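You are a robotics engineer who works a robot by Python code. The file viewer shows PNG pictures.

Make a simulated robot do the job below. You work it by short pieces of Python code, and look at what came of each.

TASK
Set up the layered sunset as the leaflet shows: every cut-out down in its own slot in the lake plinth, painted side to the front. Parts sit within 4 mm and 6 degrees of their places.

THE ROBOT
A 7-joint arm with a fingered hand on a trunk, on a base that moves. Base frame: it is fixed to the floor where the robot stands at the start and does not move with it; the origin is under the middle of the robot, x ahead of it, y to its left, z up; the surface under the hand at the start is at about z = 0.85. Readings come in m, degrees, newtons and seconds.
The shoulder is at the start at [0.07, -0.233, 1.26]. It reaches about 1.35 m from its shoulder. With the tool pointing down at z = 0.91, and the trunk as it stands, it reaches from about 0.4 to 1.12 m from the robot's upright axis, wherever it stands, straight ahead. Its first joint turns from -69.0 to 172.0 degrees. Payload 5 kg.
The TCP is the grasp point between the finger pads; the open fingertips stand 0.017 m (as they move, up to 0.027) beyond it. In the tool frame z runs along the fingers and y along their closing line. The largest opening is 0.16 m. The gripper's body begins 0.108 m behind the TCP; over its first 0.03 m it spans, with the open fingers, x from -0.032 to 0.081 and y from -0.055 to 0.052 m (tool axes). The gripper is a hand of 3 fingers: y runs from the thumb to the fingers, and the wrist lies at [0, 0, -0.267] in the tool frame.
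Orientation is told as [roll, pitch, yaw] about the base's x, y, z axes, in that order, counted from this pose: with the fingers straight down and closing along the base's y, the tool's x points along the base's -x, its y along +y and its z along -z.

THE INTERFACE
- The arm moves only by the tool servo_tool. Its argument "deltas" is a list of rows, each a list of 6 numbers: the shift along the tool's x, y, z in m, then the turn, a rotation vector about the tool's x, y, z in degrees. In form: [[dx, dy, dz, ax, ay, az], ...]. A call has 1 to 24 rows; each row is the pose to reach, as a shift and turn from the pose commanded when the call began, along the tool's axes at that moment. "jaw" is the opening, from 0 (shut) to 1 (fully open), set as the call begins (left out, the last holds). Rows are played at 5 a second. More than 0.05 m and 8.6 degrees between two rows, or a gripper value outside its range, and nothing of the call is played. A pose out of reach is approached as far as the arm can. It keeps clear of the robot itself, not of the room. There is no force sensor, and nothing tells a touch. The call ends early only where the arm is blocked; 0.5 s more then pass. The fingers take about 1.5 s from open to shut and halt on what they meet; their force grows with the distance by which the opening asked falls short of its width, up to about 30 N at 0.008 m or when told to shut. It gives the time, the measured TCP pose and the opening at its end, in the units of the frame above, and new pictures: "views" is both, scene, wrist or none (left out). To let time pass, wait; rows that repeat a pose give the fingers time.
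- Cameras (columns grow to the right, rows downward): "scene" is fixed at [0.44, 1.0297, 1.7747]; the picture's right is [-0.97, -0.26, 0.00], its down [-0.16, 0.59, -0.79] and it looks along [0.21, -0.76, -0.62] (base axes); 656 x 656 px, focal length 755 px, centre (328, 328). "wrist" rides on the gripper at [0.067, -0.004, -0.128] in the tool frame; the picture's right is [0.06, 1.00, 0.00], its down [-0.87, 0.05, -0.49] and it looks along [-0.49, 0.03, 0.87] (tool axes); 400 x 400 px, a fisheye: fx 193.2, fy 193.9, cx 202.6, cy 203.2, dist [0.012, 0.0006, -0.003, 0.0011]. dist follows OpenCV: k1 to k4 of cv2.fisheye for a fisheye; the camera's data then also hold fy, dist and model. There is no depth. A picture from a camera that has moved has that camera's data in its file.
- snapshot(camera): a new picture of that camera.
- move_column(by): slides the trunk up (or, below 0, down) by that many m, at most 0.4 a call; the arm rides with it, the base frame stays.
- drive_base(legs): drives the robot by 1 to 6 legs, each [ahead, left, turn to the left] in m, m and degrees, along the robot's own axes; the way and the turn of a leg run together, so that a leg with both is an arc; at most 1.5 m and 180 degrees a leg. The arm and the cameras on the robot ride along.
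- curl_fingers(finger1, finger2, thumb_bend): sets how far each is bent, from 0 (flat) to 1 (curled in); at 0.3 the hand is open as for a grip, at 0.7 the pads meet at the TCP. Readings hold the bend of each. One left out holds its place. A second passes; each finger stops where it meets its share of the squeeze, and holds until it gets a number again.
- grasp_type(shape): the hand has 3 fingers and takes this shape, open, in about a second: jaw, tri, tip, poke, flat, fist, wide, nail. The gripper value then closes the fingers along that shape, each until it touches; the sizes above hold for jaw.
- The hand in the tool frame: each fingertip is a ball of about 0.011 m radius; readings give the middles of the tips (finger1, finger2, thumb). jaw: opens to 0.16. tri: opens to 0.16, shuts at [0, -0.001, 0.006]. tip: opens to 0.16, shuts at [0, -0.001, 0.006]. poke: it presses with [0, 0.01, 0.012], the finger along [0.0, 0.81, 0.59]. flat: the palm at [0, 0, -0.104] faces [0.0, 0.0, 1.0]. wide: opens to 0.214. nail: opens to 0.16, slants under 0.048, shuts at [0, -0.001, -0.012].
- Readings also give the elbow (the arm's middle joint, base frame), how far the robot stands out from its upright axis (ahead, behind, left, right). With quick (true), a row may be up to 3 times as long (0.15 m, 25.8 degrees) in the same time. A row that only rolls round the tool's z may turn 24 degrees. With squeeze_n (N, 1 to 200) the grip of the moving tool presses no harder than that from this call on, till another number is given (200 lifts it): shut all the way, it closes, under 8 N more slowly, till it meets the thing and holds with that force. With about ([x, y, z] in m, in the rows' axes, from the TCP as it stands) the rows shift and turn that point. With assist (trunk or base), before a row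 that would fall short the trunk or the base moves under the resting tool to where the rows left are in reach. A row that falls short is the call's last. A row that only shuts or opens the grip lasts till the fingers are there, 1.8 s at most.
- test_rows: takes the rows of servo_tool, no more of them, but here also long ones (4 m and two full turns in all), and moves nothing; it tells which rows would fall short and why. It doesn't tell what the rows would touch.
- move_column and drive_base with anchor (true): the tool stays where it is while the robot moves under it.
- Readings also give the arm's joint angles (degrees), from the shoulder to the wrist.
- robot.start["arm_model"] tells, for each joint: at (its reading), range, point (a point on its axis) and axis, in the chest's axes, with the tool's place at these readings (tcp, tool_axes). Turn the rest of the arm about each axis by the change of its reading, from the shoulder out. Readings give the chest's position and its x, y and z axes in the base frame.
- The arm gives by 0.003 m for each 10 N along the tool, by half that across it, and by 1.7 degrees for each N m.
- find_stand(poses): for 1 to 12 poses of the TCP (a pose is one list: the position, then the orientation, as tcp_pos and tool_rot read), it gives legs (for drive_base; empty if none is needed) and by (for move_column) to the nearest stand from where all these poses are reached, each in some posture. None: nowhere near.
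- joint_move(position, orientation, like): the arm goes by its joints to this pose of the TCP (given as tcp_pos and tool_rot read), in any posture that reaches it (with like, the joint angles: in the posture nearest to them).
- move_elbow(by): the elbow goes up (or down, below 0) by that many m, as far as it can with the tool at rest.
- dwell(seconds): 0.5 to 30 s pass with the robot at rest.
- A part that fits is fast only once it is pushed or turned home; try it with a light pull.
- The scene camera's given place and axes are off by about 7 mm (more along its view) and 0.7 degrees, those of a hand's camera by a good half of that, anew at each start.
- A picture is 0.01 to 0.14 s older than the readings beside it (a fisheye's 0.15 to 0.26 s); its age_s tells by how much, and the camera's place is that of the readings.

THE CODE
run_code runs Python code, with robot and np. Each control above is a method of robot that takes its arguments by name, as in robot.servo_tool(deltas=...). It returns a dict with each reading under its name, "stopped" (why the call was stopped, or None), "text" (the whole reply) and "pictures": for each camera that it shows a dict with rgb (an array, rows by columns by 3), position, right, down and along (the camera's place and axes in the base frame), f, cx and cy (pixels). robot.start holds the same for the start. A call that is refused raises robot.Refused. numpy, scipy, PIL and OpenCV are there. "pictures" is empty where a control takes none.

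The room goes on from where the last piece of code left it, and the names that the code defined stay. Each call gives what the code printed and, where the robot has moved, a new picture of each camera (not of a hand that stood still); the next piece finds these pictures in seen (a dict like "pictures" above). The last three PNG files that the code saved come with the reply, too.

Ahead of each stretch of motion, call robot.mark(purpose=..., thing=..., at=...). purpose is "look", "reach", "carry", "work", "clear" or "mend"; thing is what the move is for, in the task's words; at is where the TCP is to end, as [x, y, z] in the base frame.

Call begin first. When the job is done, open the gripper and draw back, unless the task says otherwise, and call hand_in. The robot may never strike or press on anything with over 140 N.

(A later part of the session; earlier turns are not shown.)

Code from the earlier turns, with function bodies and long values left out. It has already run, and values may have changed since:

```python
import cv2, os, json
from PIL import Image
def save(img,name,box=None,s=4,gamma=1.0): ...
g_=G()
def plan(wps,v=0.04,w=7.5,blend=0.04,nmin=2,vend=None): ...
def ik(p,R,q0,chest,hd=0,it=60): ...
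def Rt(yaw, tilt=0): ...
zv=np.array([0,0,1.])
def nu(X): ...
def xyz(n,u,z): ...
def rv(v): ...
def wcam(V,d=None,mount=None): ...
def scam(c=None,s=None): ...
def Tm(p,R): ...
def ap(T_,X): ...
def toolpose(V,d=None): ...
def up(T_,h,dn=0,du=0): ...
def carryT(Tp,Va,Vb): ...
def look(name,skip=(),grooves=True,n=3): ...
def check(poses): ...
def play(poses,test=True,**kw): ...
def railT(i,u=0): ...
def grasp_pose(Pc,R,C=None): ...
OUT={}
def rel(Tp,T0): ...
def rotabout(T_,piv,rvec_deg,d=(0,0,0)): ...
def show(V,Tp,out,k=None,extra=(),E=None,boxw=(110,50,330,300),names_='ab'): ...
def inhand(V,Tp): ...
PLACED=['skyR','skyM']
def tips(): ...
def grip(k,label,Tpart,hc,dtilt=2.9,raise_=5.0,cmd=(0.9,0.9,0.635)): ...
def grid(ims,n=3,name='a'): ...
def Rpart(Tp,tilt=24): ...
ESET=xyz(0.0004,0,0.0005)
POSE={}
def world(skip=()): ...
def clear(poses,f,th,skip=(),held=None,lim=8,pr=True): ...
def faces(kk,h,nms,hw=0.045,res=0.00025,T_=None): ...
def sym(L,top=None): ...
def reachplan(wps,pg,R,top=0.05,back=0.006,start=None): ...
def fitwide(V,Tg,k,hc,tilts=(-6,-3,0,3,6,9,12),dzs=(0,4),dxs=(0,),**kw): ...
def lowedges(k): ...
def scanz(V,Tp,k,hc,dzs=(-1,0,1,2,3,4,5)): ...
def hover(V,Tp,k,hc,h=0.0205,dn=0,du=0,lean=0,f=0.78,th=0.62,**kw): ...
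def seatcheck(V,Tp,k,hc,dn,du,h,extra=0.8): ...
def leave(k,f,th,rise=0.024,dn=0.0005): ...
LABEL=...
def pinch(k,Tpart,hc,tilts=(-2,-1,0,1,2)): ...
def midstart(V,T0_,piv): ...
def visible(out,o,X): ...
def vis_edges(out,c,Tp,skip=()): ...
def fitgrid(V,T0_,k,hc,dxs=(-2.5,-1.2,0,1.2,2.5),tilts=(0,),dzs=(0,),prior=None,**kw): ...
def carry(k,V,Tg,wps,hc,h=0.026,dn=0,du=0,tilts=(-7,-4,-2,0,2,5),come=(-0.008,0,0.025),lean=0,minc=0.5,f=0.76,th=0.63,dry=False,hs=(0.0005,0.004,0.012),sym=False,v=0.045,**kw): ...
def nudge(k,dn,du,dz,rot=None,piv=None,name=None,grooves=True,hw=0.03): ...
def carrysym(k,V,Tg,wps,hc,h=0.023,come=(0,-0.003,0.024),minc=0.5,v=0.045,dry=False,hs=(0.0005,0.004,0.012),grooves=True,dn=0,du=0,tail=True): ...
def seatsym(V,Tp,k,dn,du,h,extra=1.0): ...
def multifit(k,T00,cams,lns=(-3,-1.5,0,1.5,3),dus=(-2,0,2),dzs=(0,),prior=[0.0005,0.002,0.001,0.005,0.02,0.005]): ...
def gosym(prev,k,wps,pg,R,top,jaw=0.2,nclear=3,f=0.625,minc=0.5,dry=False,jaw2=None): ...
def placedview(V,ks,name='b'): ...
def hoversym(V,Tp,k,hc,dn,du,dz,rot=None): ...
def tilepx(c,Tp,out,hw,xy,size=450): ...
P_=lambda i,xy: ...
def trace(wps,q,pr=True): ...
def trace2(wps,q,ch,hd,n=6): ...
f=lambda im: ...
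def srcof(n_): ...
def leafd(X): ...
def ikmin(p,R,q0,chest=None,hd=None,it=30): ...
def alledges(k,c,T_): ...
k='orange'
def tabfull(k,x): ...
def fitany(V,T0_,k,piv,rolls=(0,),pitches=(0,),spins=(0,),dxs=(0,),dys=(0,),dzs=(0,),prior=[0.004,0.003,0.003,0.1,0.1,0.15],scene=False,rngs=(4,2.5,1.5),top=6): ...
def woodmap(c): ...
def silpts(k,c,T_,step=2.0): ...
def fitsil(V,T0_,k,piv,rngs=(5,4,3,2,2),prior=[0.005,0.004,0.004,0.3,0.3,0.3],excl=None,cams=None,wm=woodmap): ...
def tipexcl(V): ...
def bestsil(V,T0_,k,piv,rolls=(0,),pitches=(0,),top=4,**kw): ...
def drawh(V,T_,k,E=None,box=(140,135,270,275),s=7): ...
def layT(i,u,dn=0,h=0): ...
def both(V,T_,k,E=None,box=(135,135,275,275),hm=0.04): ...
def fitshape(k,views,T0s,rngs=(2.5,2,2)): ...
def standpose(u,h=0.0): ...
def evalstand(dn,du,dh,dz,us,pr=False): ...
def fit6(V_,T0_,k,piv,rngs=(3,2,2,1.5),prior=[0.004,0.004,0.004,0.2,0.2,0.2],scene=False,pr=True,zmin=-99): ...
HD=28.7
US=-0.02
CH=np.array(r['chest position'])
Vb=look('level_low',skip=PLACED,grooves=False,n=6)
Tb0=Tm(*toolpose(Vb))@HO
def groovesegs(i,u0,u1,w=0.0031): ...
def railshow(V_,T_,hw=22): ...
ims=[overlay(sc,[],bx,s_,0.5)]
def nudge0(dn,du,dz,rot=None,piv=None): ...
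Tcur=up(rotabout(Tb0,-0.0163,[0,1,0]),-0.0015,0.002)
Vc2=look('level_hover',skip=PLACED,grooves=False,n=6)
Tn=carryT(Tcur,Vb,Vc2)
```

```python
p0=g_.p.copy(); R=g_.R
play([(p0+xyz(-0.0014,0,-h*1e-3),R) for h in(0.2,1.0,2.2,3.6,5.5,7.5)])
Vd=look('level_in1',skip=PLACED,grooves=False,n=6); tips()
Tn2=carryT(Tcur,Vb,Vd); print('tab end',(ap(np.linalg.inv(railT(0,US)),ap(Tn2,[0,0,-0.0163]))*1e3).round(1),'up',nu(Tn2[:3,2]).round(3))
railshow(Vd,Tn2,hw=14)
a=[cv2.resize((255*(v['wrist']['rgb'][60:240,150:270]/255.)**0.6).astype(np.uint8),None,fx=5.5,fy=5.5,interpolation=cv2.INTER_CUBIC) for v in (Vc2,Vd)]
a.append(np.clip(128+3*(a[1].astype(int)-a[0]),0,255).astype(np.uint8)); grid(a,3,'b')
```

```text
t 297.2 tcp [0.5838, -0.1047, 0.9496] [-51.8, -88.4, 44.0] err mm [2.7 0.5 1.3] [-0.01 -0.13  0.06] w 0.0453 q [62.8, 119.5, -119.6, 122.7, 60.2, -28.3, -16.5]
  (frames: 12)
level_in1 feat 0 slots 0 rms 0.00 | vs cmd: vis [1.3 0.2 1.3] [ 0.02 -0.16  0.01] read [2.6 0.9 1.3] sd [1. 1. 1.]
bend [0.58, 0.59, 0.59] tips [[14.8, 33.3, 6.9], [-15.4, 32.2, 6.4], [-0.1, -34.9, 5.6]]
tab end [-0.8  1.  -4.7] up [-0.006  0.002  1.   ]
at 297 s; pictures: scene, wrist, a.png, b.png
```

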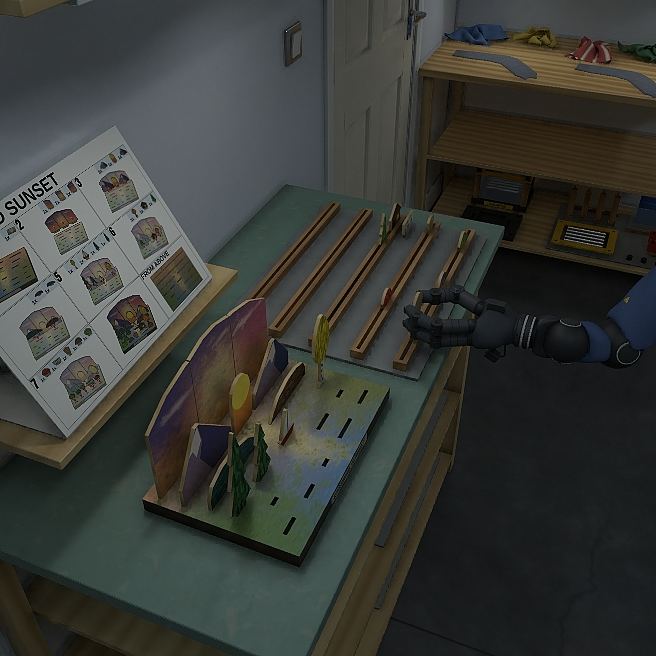

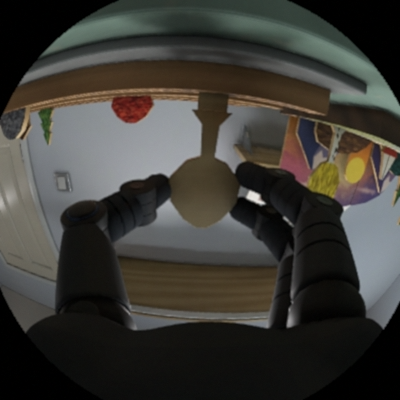

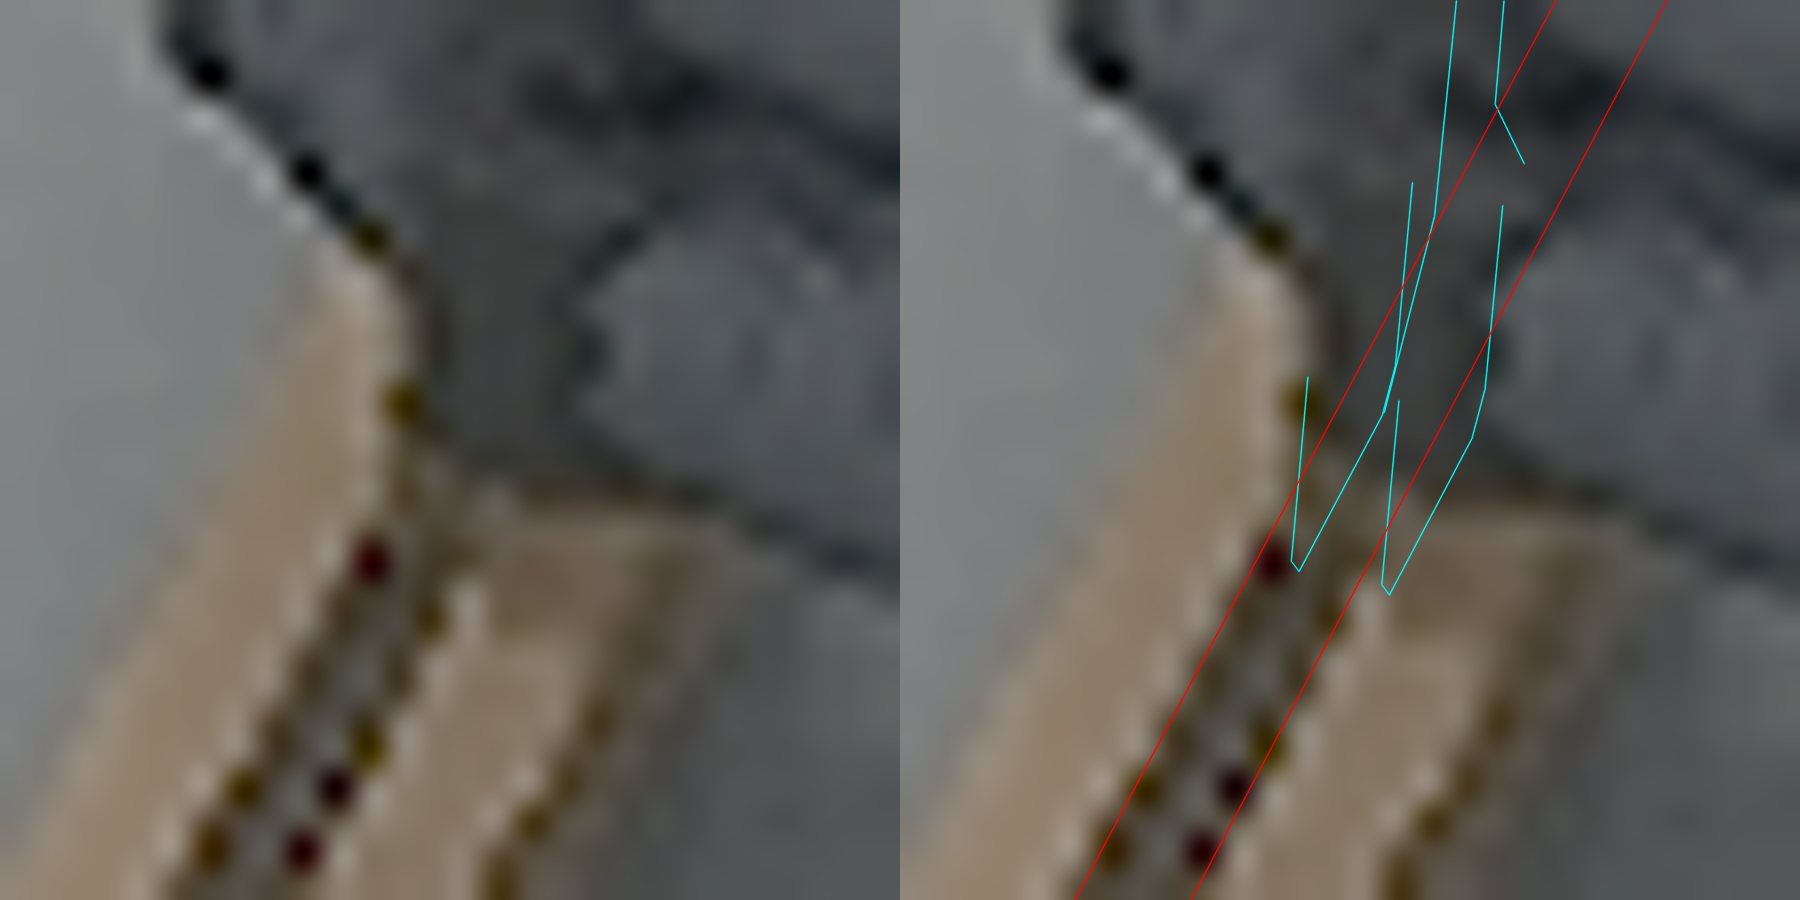

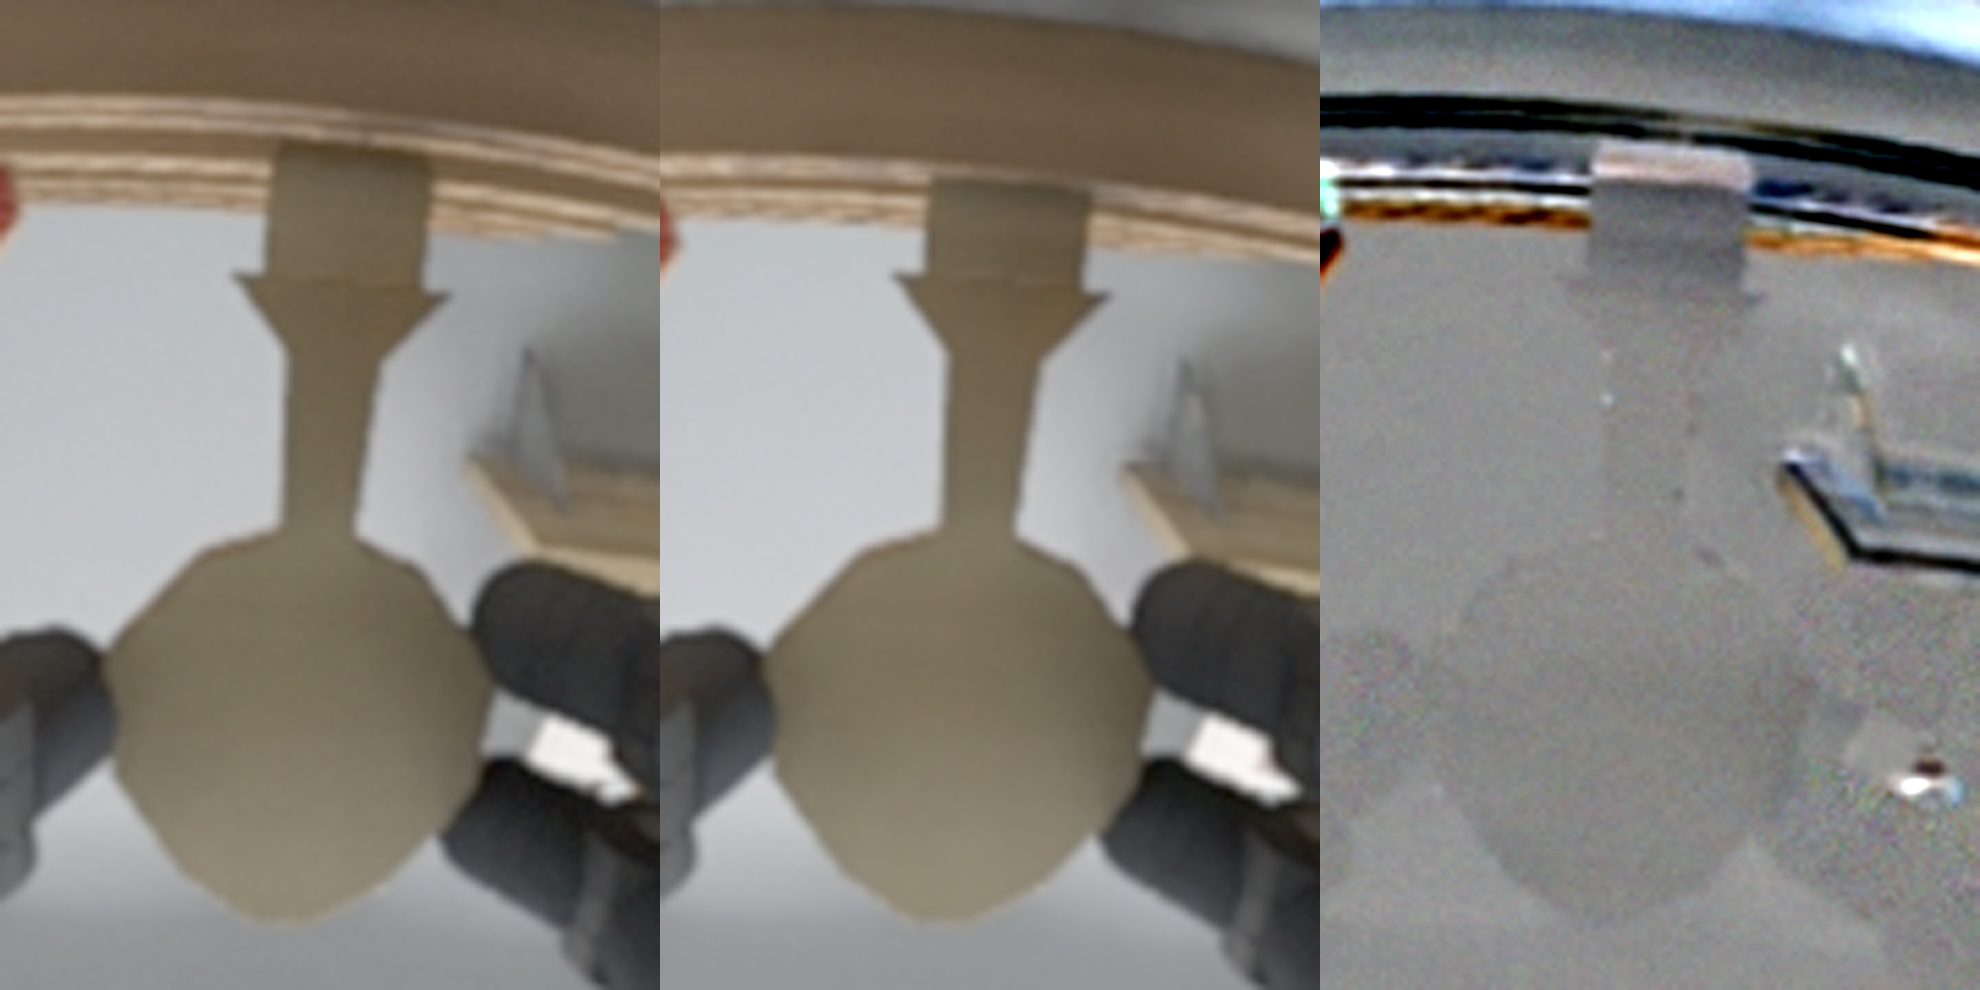

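```python
p0=g_.p.copy(); R=g_.R
play([(p0-h*1e-3*zv,R) for h in(2.5,6.5,10.5,13.5,15.2)])
Ve=look('level_in2',skip=PLACED,grooves=False,n=3); tips()
a=[cv2.resize((255*(v['wrist']['rgb'][60:240,150:270]/255.)**0.6).astype(np.uint8),None,fx=5.5,fy=5.5,interpolation=cv2.INTER_CUBIC) for v in (Vd,Ve)]
a.append(np.clip(128+3*(a[1].astype(int)-a[0]),0,255).astype(np.uint8)); grid(a,3,'b')
```

```text
t 298.2 tcp [0.5823, -0.1044, 0.9362] [-55.7, -88.6, 47.9] err mm [1.2 0.8 3.1] [ 0.07 -0.35  0.06] w 0.0457 q [63.2, 118.2, -121.5, 121.8, 62.1, -28.0, -17.1]
  (frames: 12)
level_in2 feat 0 slots 0 rms 0.00 | vs cmd: vis [1.  0.3 2.6] [ 0.15 -0.29  0.04] read [1.1 1.  3.1] sd [1. 1. 1.]
bend [0.58, 0.59, 0.59] tips [[14.8, 33.3, 6.9], [-15.4, 32.2, 6.4], [-0.3, -34.1, 5.0]]
at 298 s; pictures: scene, wrist, b.png
```

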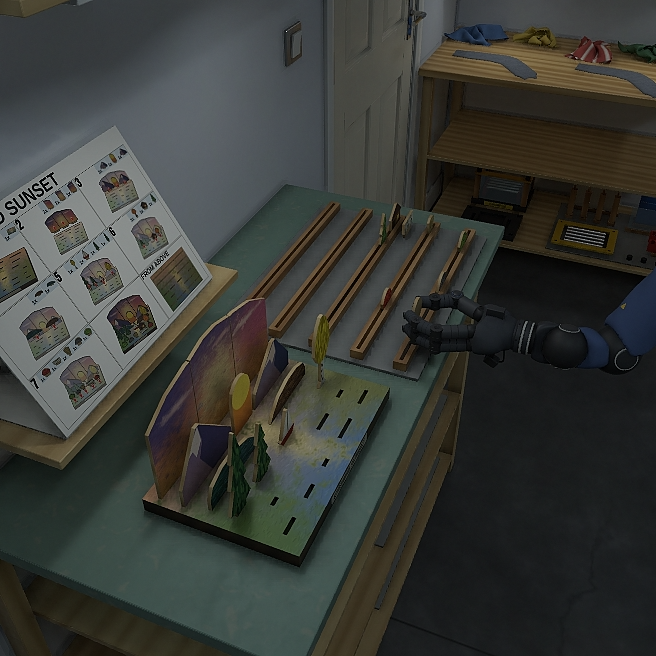

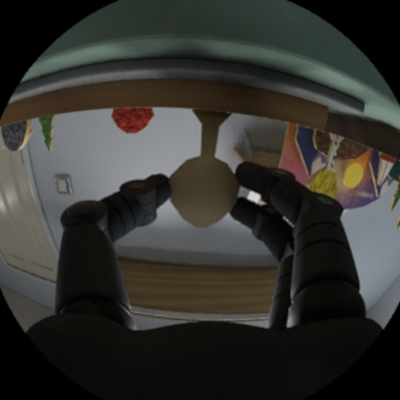

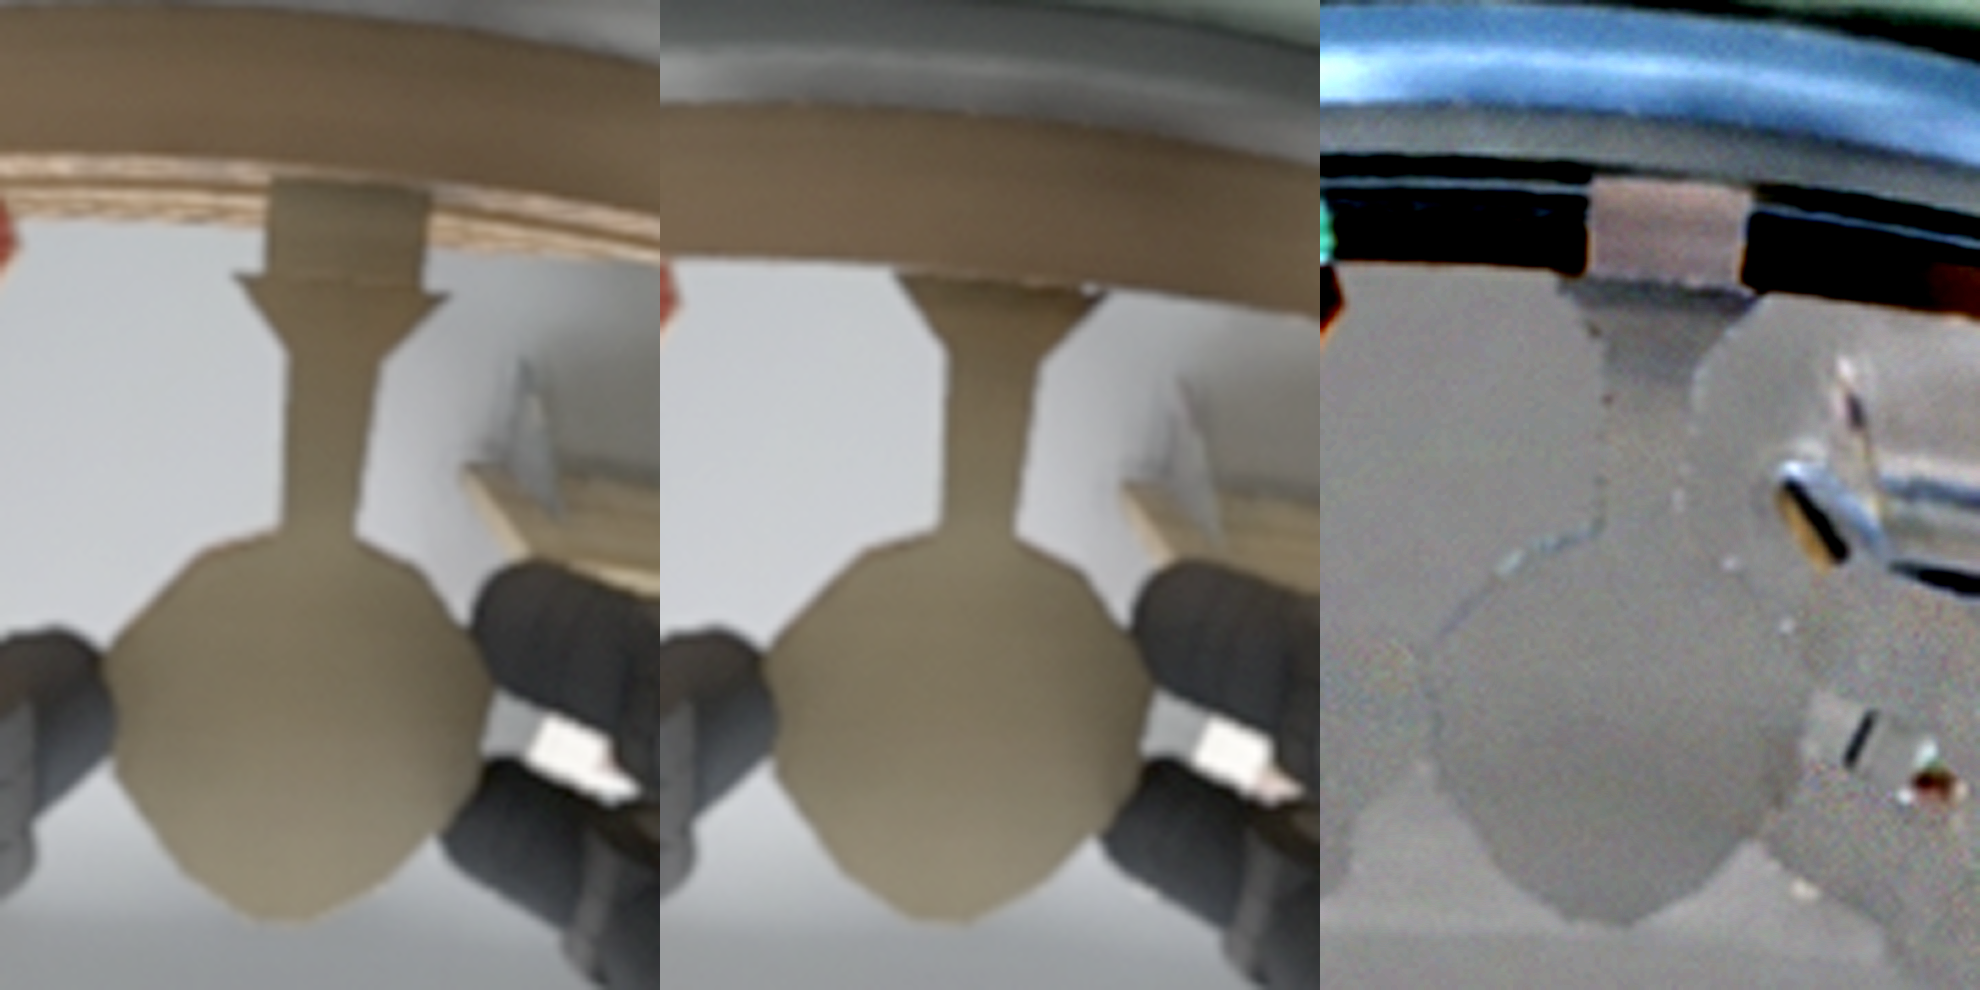

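```python
robot.mark(purpose='clear',thing=LABEL['orange'],at=(g_.p+0.07*zv).tolist())
play([(g_.p+0.001*zv,g_.R)],jaw=0.46); tips()
Vf=look('stood',skip=PLACED,grooves=False,n=4)
TSt=up(railT(0,US),0.0)@Tm([0,0,0],rv(zv*np.pi))
Tf_,Ef,_=fit6(Vf,TSt,k,0.0,prior=[0.0005,0.004,0.004,0.05,0.02,0.005],zmin=3)
print(rel(Tf_,TSt))
both(Vf,Tf_,k,None,box=(110,70,300,260),hm=0.03)
```

```text
t 299.4 tcp [0.5834, -0.1046, 0.9345] [-51.6, -88.4, 43.6] err mm [2.3 0.6 0.4] [-0.   -0.13 -0.14] w 0.0726 q [63.2, 118.2, -121.5, 121.9, 62.1, -28.1, -17.2]
bend [0.52, 0.52, 0.52] tips [[15.1, 47.1, 6.9], [-14.3, 47.1, 6.0], [-1.0, -48.1, 5.2]]
  (frames: 12)
stood feat 0 slots 0 rms 0.00 | vs cmd: vis [1.2 0.4 1.1] [ 0.03 -0.08 -0.07] read [2.2 0.9 0.4] sd [1. 1. 1.]
0.36 [128] o [60.8  3.5 10.5] up [-0.998 -0.034 -0.058] nrm [ 0.058 -0.01  -0.998] tips [[0.5, -45.1, 44.3], [-0.3, -46.1, 73.7], [2.2, 49.5, 63.8]]
(array([-2.54, -1.4 , -2.36]), array([-0.7 ,  2.28,  0.  ]))
at 300 s; pictures: scene, wrist, a.png
```

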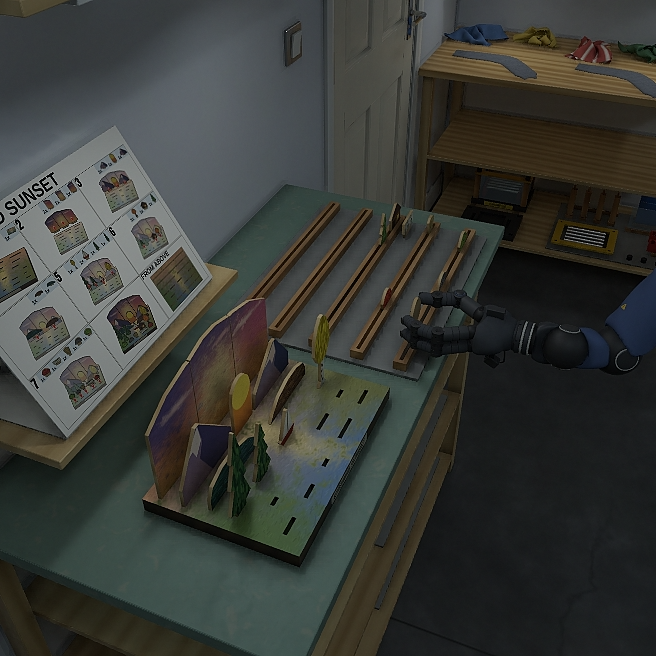

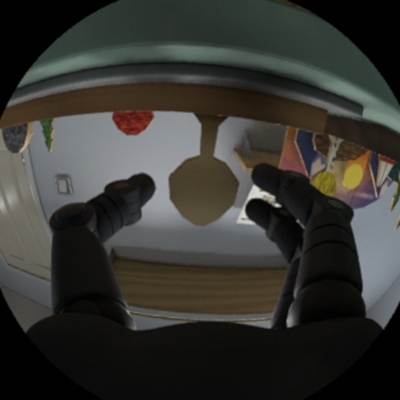

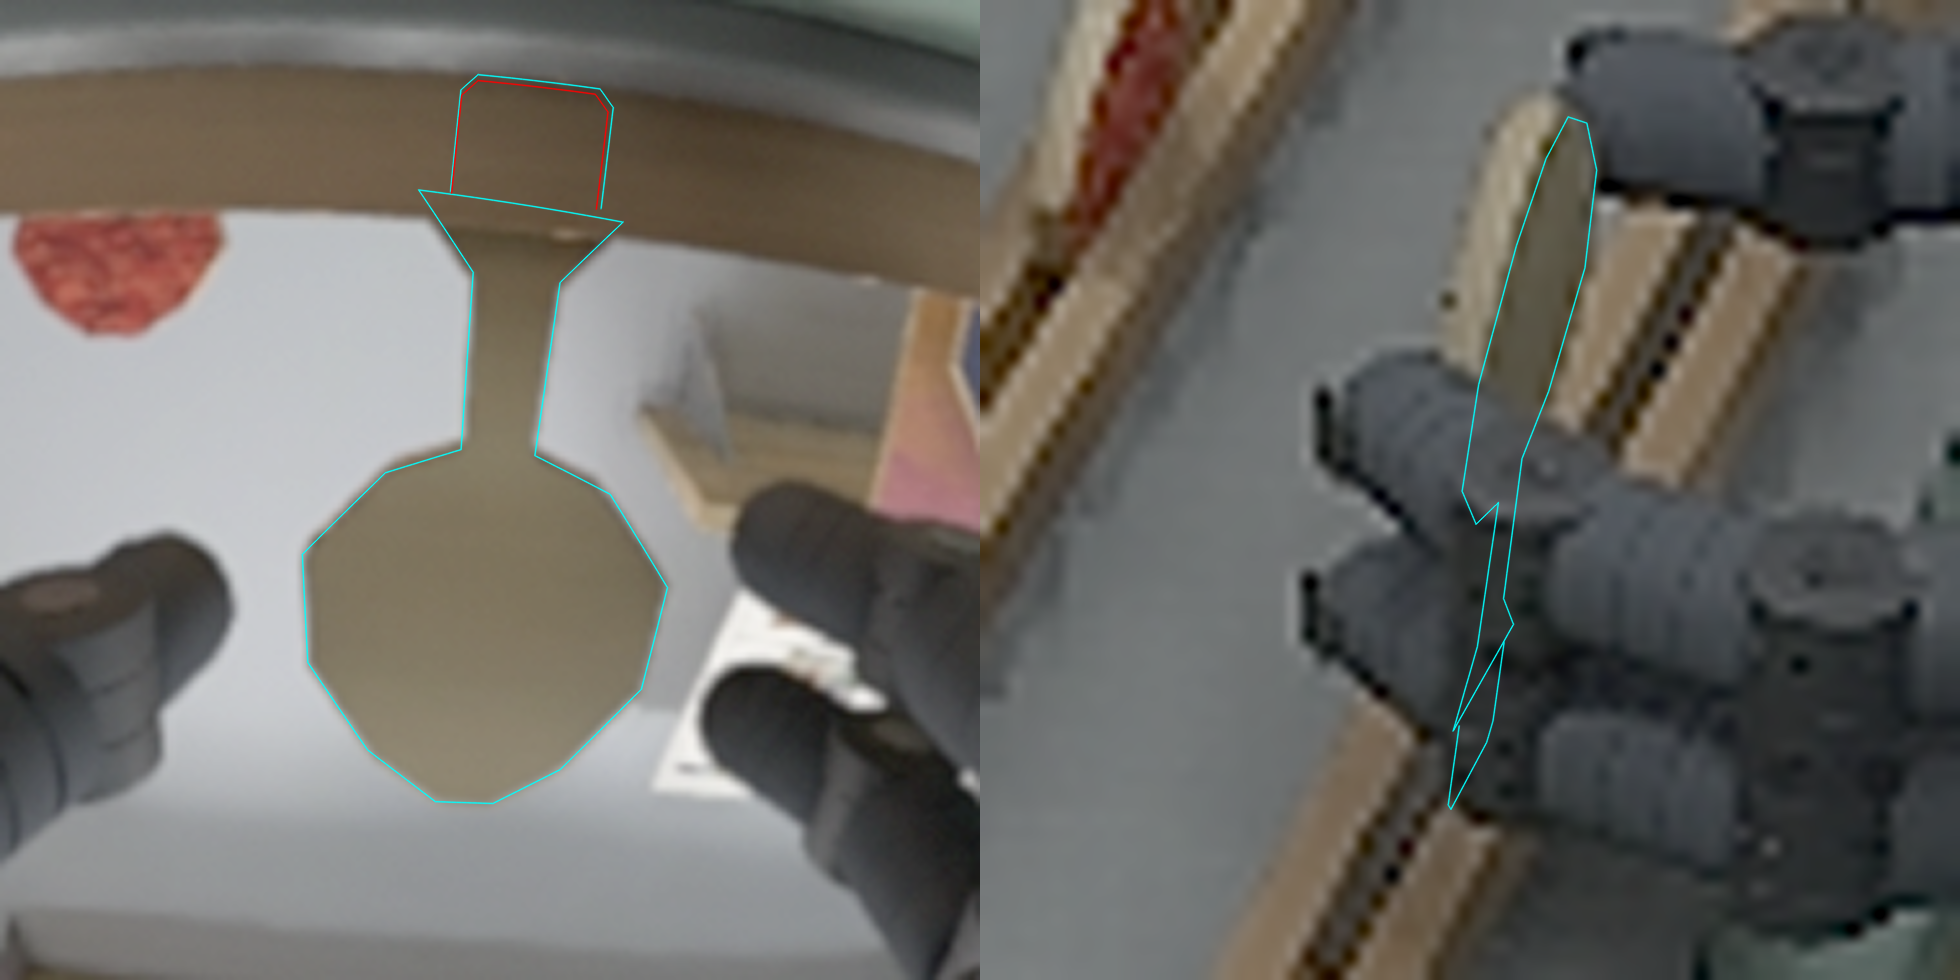

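```python
TSo=up(TSt,-0.0024,0,0.0014); POSE['orange']=TSo; hc=0.060
Rk=Rpart(TSo); pg,_=grasp_pose(ap(TSo,[0,0,hc]),Rk); pg=pg-ESET
print(nu(pg)*1e3,nu(Rk.T).round(2))
p0=g_.p.copy(); R=g_.R
wps=[(p0+xyz(-0.004,0,0.04),Rt(0,84)),(xyz(0.592,-0.022,1.03),Rt(-8,62)),(xyz(0.603,-0.02,1.04),Rt(-50,20))]
pl=reachplan(wps,pg,Rk,top=0.058)
print(len(pl)); print(check(pl[1::2]+pl[-1:]))
q=np.array(g_.last['joint angles'])
for i,(p_,R_) in enumerate(pl):
    q,e,m,pts=ik(p_,R_,q,CH,HD,it=12); print(i,(nu(p_)*1e3).round(0),q.round(0),round(e,4),(nu(pts[3:5])*1e3).round(0).tolist())
clear([(p0,R)]+pl[:6],0.52,0.52,lim=20); clear(pl[5:],0.62,0.62,lim=15); clear(pl[5:12],0.52,0.52,lim=20)
```

```text
[611.02968331 -20.50134684 929.03865439] [[-0.01  1.   -0.  ]
 [ 0.91  0.01 -0.41]
 [-0.41 -0.   -0.91]]
26
(True, 'every row is in reach')
0 [588. -23. 952.] [  57.  120. -116.  123.   58.  -30.  -12.] 0.0 [[47.0, -218.0, 1313.0], [240.0, -69.0, 964.0]]
1 [587. -23. 982.] [  49.  125. -105.  126.   46.  -32.   -1.] 0.0 [[25.0, -205.0, 1376.0], [244.0, -72.0, 1036.0]]
2 [ 589.  -23. 1000.] [ 42. 130. -95. 127.  32. -32.  14.] 0.0 [[15.0, -182.0, 1436.0], [258.0, -69.0, 1105.0]]
3 [ 591.  -22. 1017.] [ 38. 134. -86. 127.  18. -29.  29.] 0.0 [[2.0, -159.0, 1482.0], [275.0, -62.0, 1170.0]]
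4 [ 592.  -22. 1030.] [ 37. 136. -79. 127.   4. -24.  41.] 0.0 [[-10.0, -147.0, 1503.0], [294.0, -51.0, 1221.0]]
5 [ 594.  -22. 1032.] [ 38. 136. -73. 126.  -8. -21.  51.] 0.0 [[-14.0, -151.0, 1497.0], [313.0, -36.0, 1250.0]]
6 [ 595.  -21. 1033.] [ 41. 135. -69. 124. -21. -18.  59.] 0.0 [[-14.0, -162.0, 1480.0], [333.0, -23.0, 1276.0]]
7 [ 597.  -21. 1034.] [ 44. 132. -64. 122. -33. -13.  66.] 0.0 [[-7.0, -174.0, 1458.0], [354.0, -14.0, 1299.0]]
8 [ 598.  -21. 1035.] [ 46. 130. -61. 120. -43.  -9.  72.] 0.0 [[7.0, -182.0, 1438.0], [377.0, -7.0, 1320.0]]
9 [ 599.  -21. 1037.] [ 46. 127. -57. 116. -50.  -4.  77.] 0.0 [[26.0, -184.0, 1427.0], [401.0, -3.0, 1338.0]]
10 [ 601.  -20. 1038.] [ 44. 126. -53. 113. -55.   2.  81.] 0.0 [[46.0, -179.0, 1427.0], [426.0, -1.0, 1353.0]]
11 [ 602.  -20. 1039.] [ 40. 125. -50. 109. -58.   8.  85.] 0.0 [[66.0, -169.0, 1437.0], [451.0, -2.0, 1366.0]]
12 [ 603.  -20. 1039.] [ 34. 125. -46. 106. -60.  14.  90.] 0.0 [[89.0, -152.0, 1455.0], [477.0, 2.0, 1374.0]]
13 [ 603.  -20. 1034.] [ 25. 125. -42. 103. -61.  19.  95.] 0.0 [[119.0, -125.0, 1479.0], [506.0, 17.0, 1376.0]]
14 [ 604.  -20. 1030.] [ 17. 126. -39.  99. -62.  24.  99.] 0.0 [[149.0, -95.0, 1501.0], [536.0, 31.0, 1375.0]]
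15 [ 604.  -20. 1026.] [  9. 127. -36.  96. -62.  30. 102.] 0.0 [[180.0, -62.0, 1517.0], [566.0, 42.0, 1370.0]]
16 [ 604.  -20. 1022.] [  1. 128. -34.  92. -63.  37. 105.] 0.0 [[213.0, -29.0, 1527.0], [597.0, 50.0, 1361.0]]
17 [ 604.  -20. 1018.] [ -7. 130. -32.  88. -63.  44. 107.] 0.0 [[245.0, 5.0, 1531.0], [627.0, 56.0, 1349.0]]
18 [ 605.  -20. 1014.] [-15. 131. -32.  83. -64.  52. 109.] 0.0 [[279.0, 41.0, 1528.0], [657.0, 60.0, 1333.0]]
19 [ 605.  -21. 1010.] [-23. 133. -32.  79. -64.  60. 110.] 0.0 [[313.0, 78.0, 1518.0], [686.0, 62.0, 1313.0]]
20 [606. -21. 989.] [-28. 132. -32.  76. -63.  64. 111.] 0.0 [[337.0, 94.0, 1499.0], [702.0, 60.0, 1283.0]]
21 [606. -21. 975.] [-29. 132. -31.  76. -62.  63. 112.] 0.0 [[340.0, 90.0, 1492.0], [702.0, 58.0, 1271.0]]
22 [607. -21. 958.] [-30. 130. -30.  76. -62.  62. 113.] 0.0 [[344.0, 84.0, 1482.0], [703.0, 57.0, 1255.0]]
23 [609. -21. 942.] [-30. 129. -29.  76. -61.  61. 114.] 0.0 [[348.0, 79.0, 1472.0], [704.0, 56.0, 1241.0]]
24 [610. -21. 932.] [-31. 129. -28.  76. -61.  60. 114.] 0.0 [[351.0, 77.0, 1465.0], [706.0, 55.0, 1232.0]]
25 [611. -21. 929.] [-31. 128. -28.  76. -61.  60. 114.] 0.0 [[352.0, 76.0, 1463.0], [707.0, 55.0, 1229.0]]
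clear f0.52 th0.52 {'orange': (5.3, 'f1 distal', '2/28')}
clear f0.62 th0.62 {'orange': (1.3, 'th distal', '44/44')}
clear f0.52 th0.52 {}
at 300 s; pictures: scene, wrist
```

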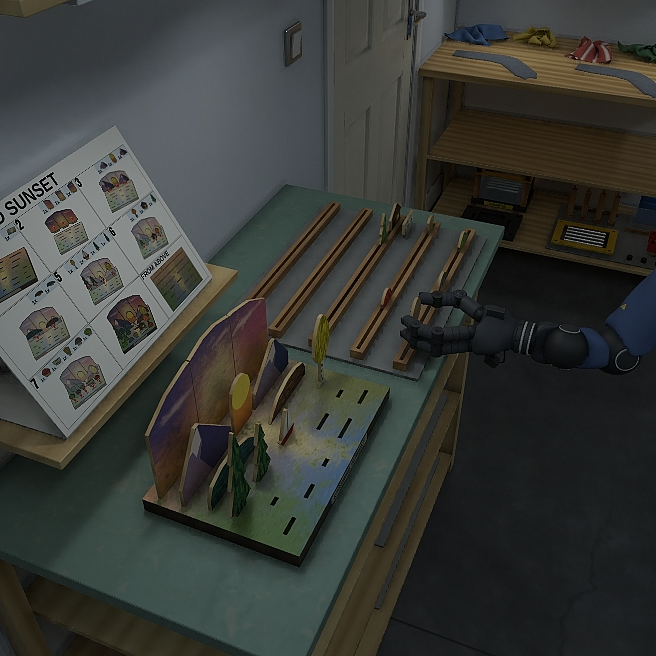

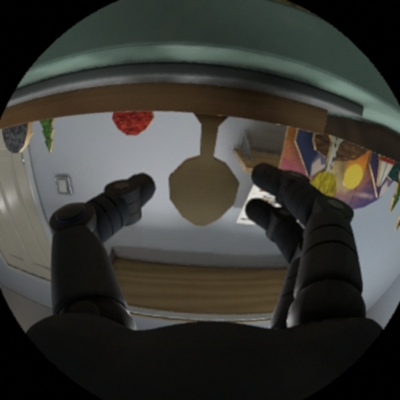

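```python
robot.mark(purpose='clear',thing=LABEL['orange'],at=pl[4][0].tolist())
play(pl[:5],quiet=True)
robot.mark(purpose='reach',thing=LABEL['orange'],at=pg.tolist())
play(pl[5:],jaw=0.22,squeeze_n=12); tips()
V=look('at_orange2',skip=PLACED)
T1=multifit(k,TSo,[(wcam(V),0.35),(scam(V['scene']),0.45)],lns=(-1.5,0,1.5),dus=(-1,0,1))
print((ap(np.linalg.inv(T1)@Tm(*toolpose(V)),V['tips'])*1e3).round(1))
show(V,T1,OUT[k],k)
```

```text
t 306.4 tcp [0.6038, -0.1064, 0.9298] [-24.1, 0.0, -97.3] err mm [ 1.6 -1.1  0.8] [0.01 0.1  0.  ] w 0.0365 q [-28.6, 127.4, -26.7, 75.8, -66.6, 57.8, 111.3]
bend [0.61, 0.61, 0.61] tips [[15.0, 27.1, 5.5], [-15.0, 28.7, 6.1], [0.1, -29.4, 4.9]]
  (frames: 12)
at_orange2 feat 78 slots 0 rms 0.80 | vs cmd: vis [ 2.2 -0.3  1.2] [ 0.03  0.23 -0.03] read [ 1.7 -0.8  0.8] sd [0.19 0.18 0.3 ]
[(0.63, -1.5, 0, (array([-0.17,  1.38, -0.14]), array([-0.35, -2.52,  0.2 ]))), (0.63, -1.5, 1, (array([-0.17,  1.39, -0.15]), array([-0.34, -2.52,  0.2 ]))), (0.63, -1.5, -1, (array([-0.18,  1.35, -0.14]), array([-0.37, -2.51,  0.19])))]
[[-35.6 -16.2  41.6]
 [-36.8  13.9  40.6]
 [ 16.7  -1.6  63.1]]
at 306 s; pictures: scene, wrist, a.png
```

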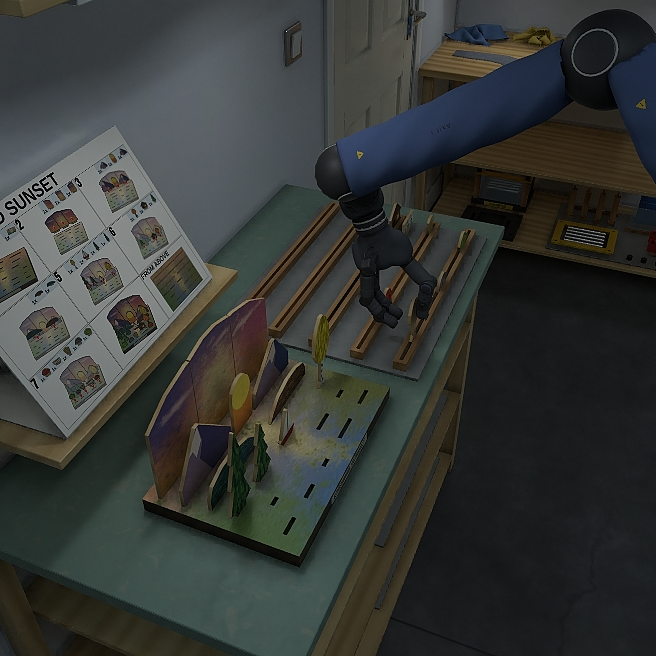

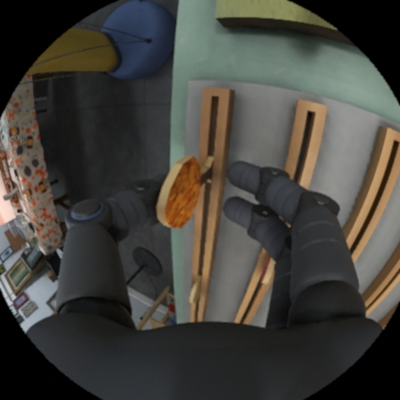

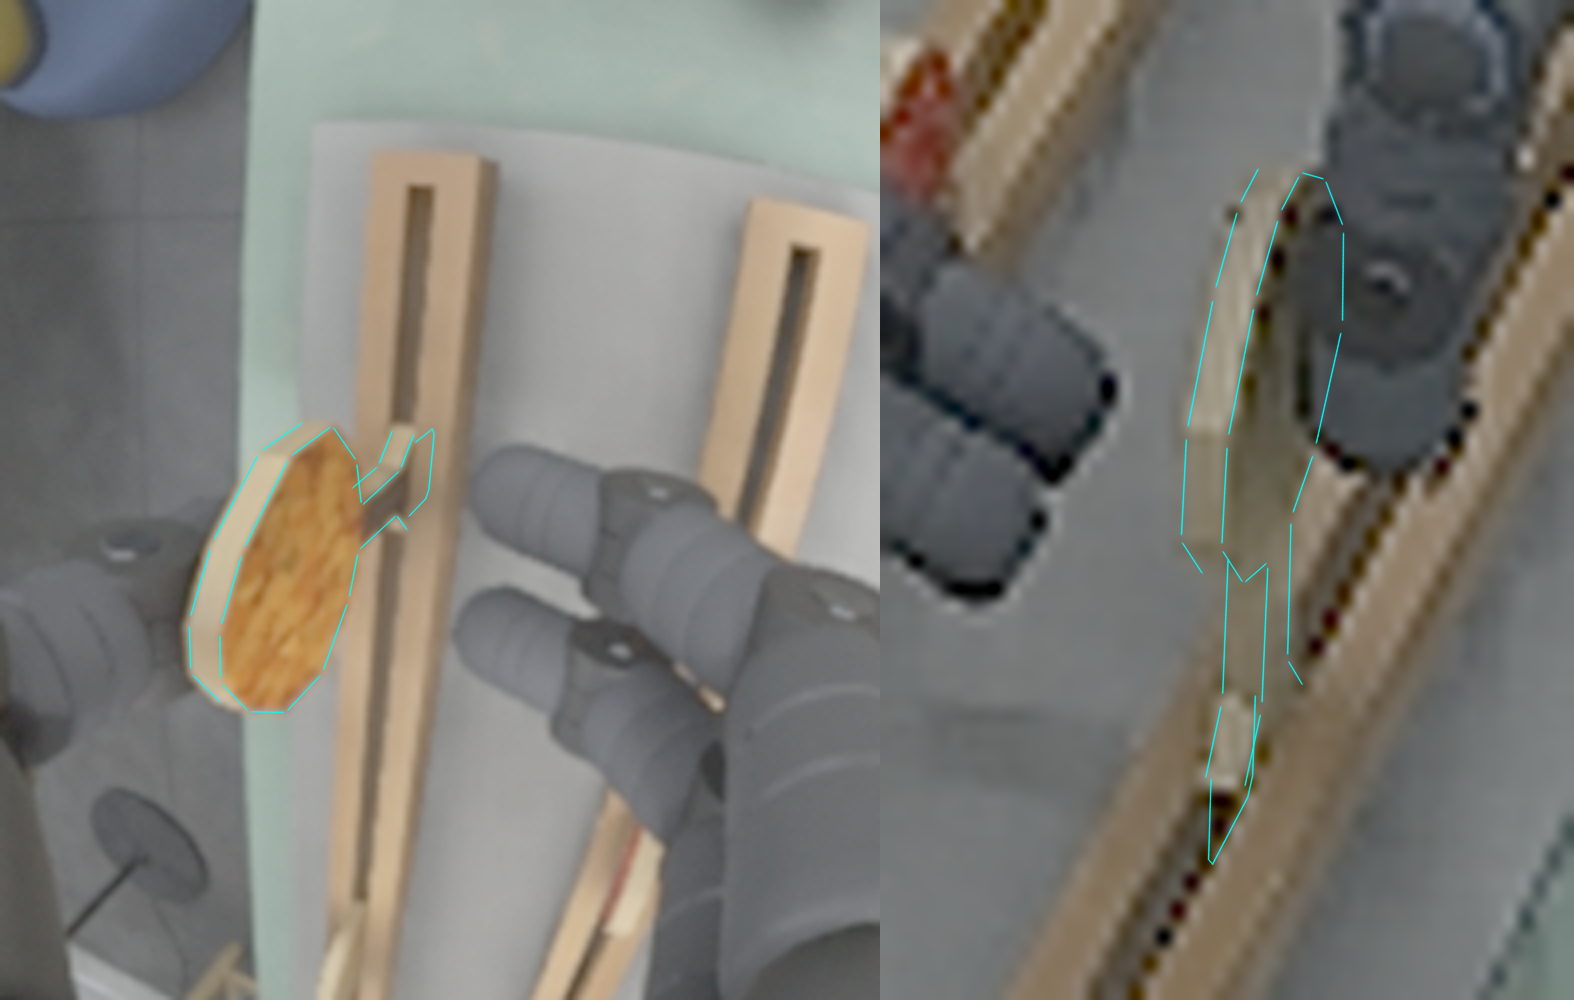

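```python
POSE['orange']=T1
Vh,Tg=grip(k,LABEL[k],T1,hc,dtilt=2.9+1.5,raise_=5.0)
Tg2=fitwide(Vh,Tg,k,hc,tilts=(-4,-2,0,2,4),dzs=(-3,0,3)); inhand(Vh,Tg2); print(rel(Tg2,TSo))
show(Vh,Tg2,OUT[k],k)
Rk0=g_.R.copy()
def yawed(a): return rv(zv*np.radians(a))@Rk0
wps=[(g_.p+xyz(0,0.002,0.05),yawed(3)),(xyz(0.615,0.02,1.0),yawed(80)),(xyz(0.628,0.10,0.995),yawed(168))]
carry(k,Vh,Tg2,wps,hc,dry=True)
```

```text
bend [0.75, 0.75, 0.62] tips [[14.4, 2.9, -4.6], [-14.6, 2.7, -3.8], [0.1, -26.0, 4.4]] w 0.0193 None
  (frames: 12)
held_orange feat 76 slots 0 rms 0.77 | vs cmd: vis [ 1.1 -0.9  1.2] [ 0.03  0.24 -0.02] read [ 1.8 -0.7  0.7] sd [0.18 0.18 0.3 ]
[(1.58, -4, -3), (1.7, 4, 0), (1.75, 4, -3), (1.91, 2, 0), (1.94, 0, -3), (2.03, -2, 0), (2.08, 4, 3), (2.09, 2, -3)]
fit n [53, 37] med 0.69 shift [ 0.3  0.3 -0.3] [-0.1  -0.17  0.18]
tips in part [[-15.0, -15.2, 60.0], [-14.2, 13.8, 59.5], [15.3, -1.1, 62.1]]
in hand: tilt 21.1 yaw -0.5 C [ -0.9 -10.8   1.2] h 59.6
(array([-0.37,  1.43, -0.11]), array([-0.39, -3.12,  0.47]))
clear f0.76 th0.63 {'rail0': (-10.9, 'PART', '0/82'), 'plinth': (5.7, 'PART', '82/82'), 'birch': (-1.4, 'th middle', '82/82')}
NOT MOVED {'birch': (-1.4, 'th middle', '82/82')} 30 (True, 'every row is in reach')
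at 308 s; pictures: scene, wrist, a.png
```

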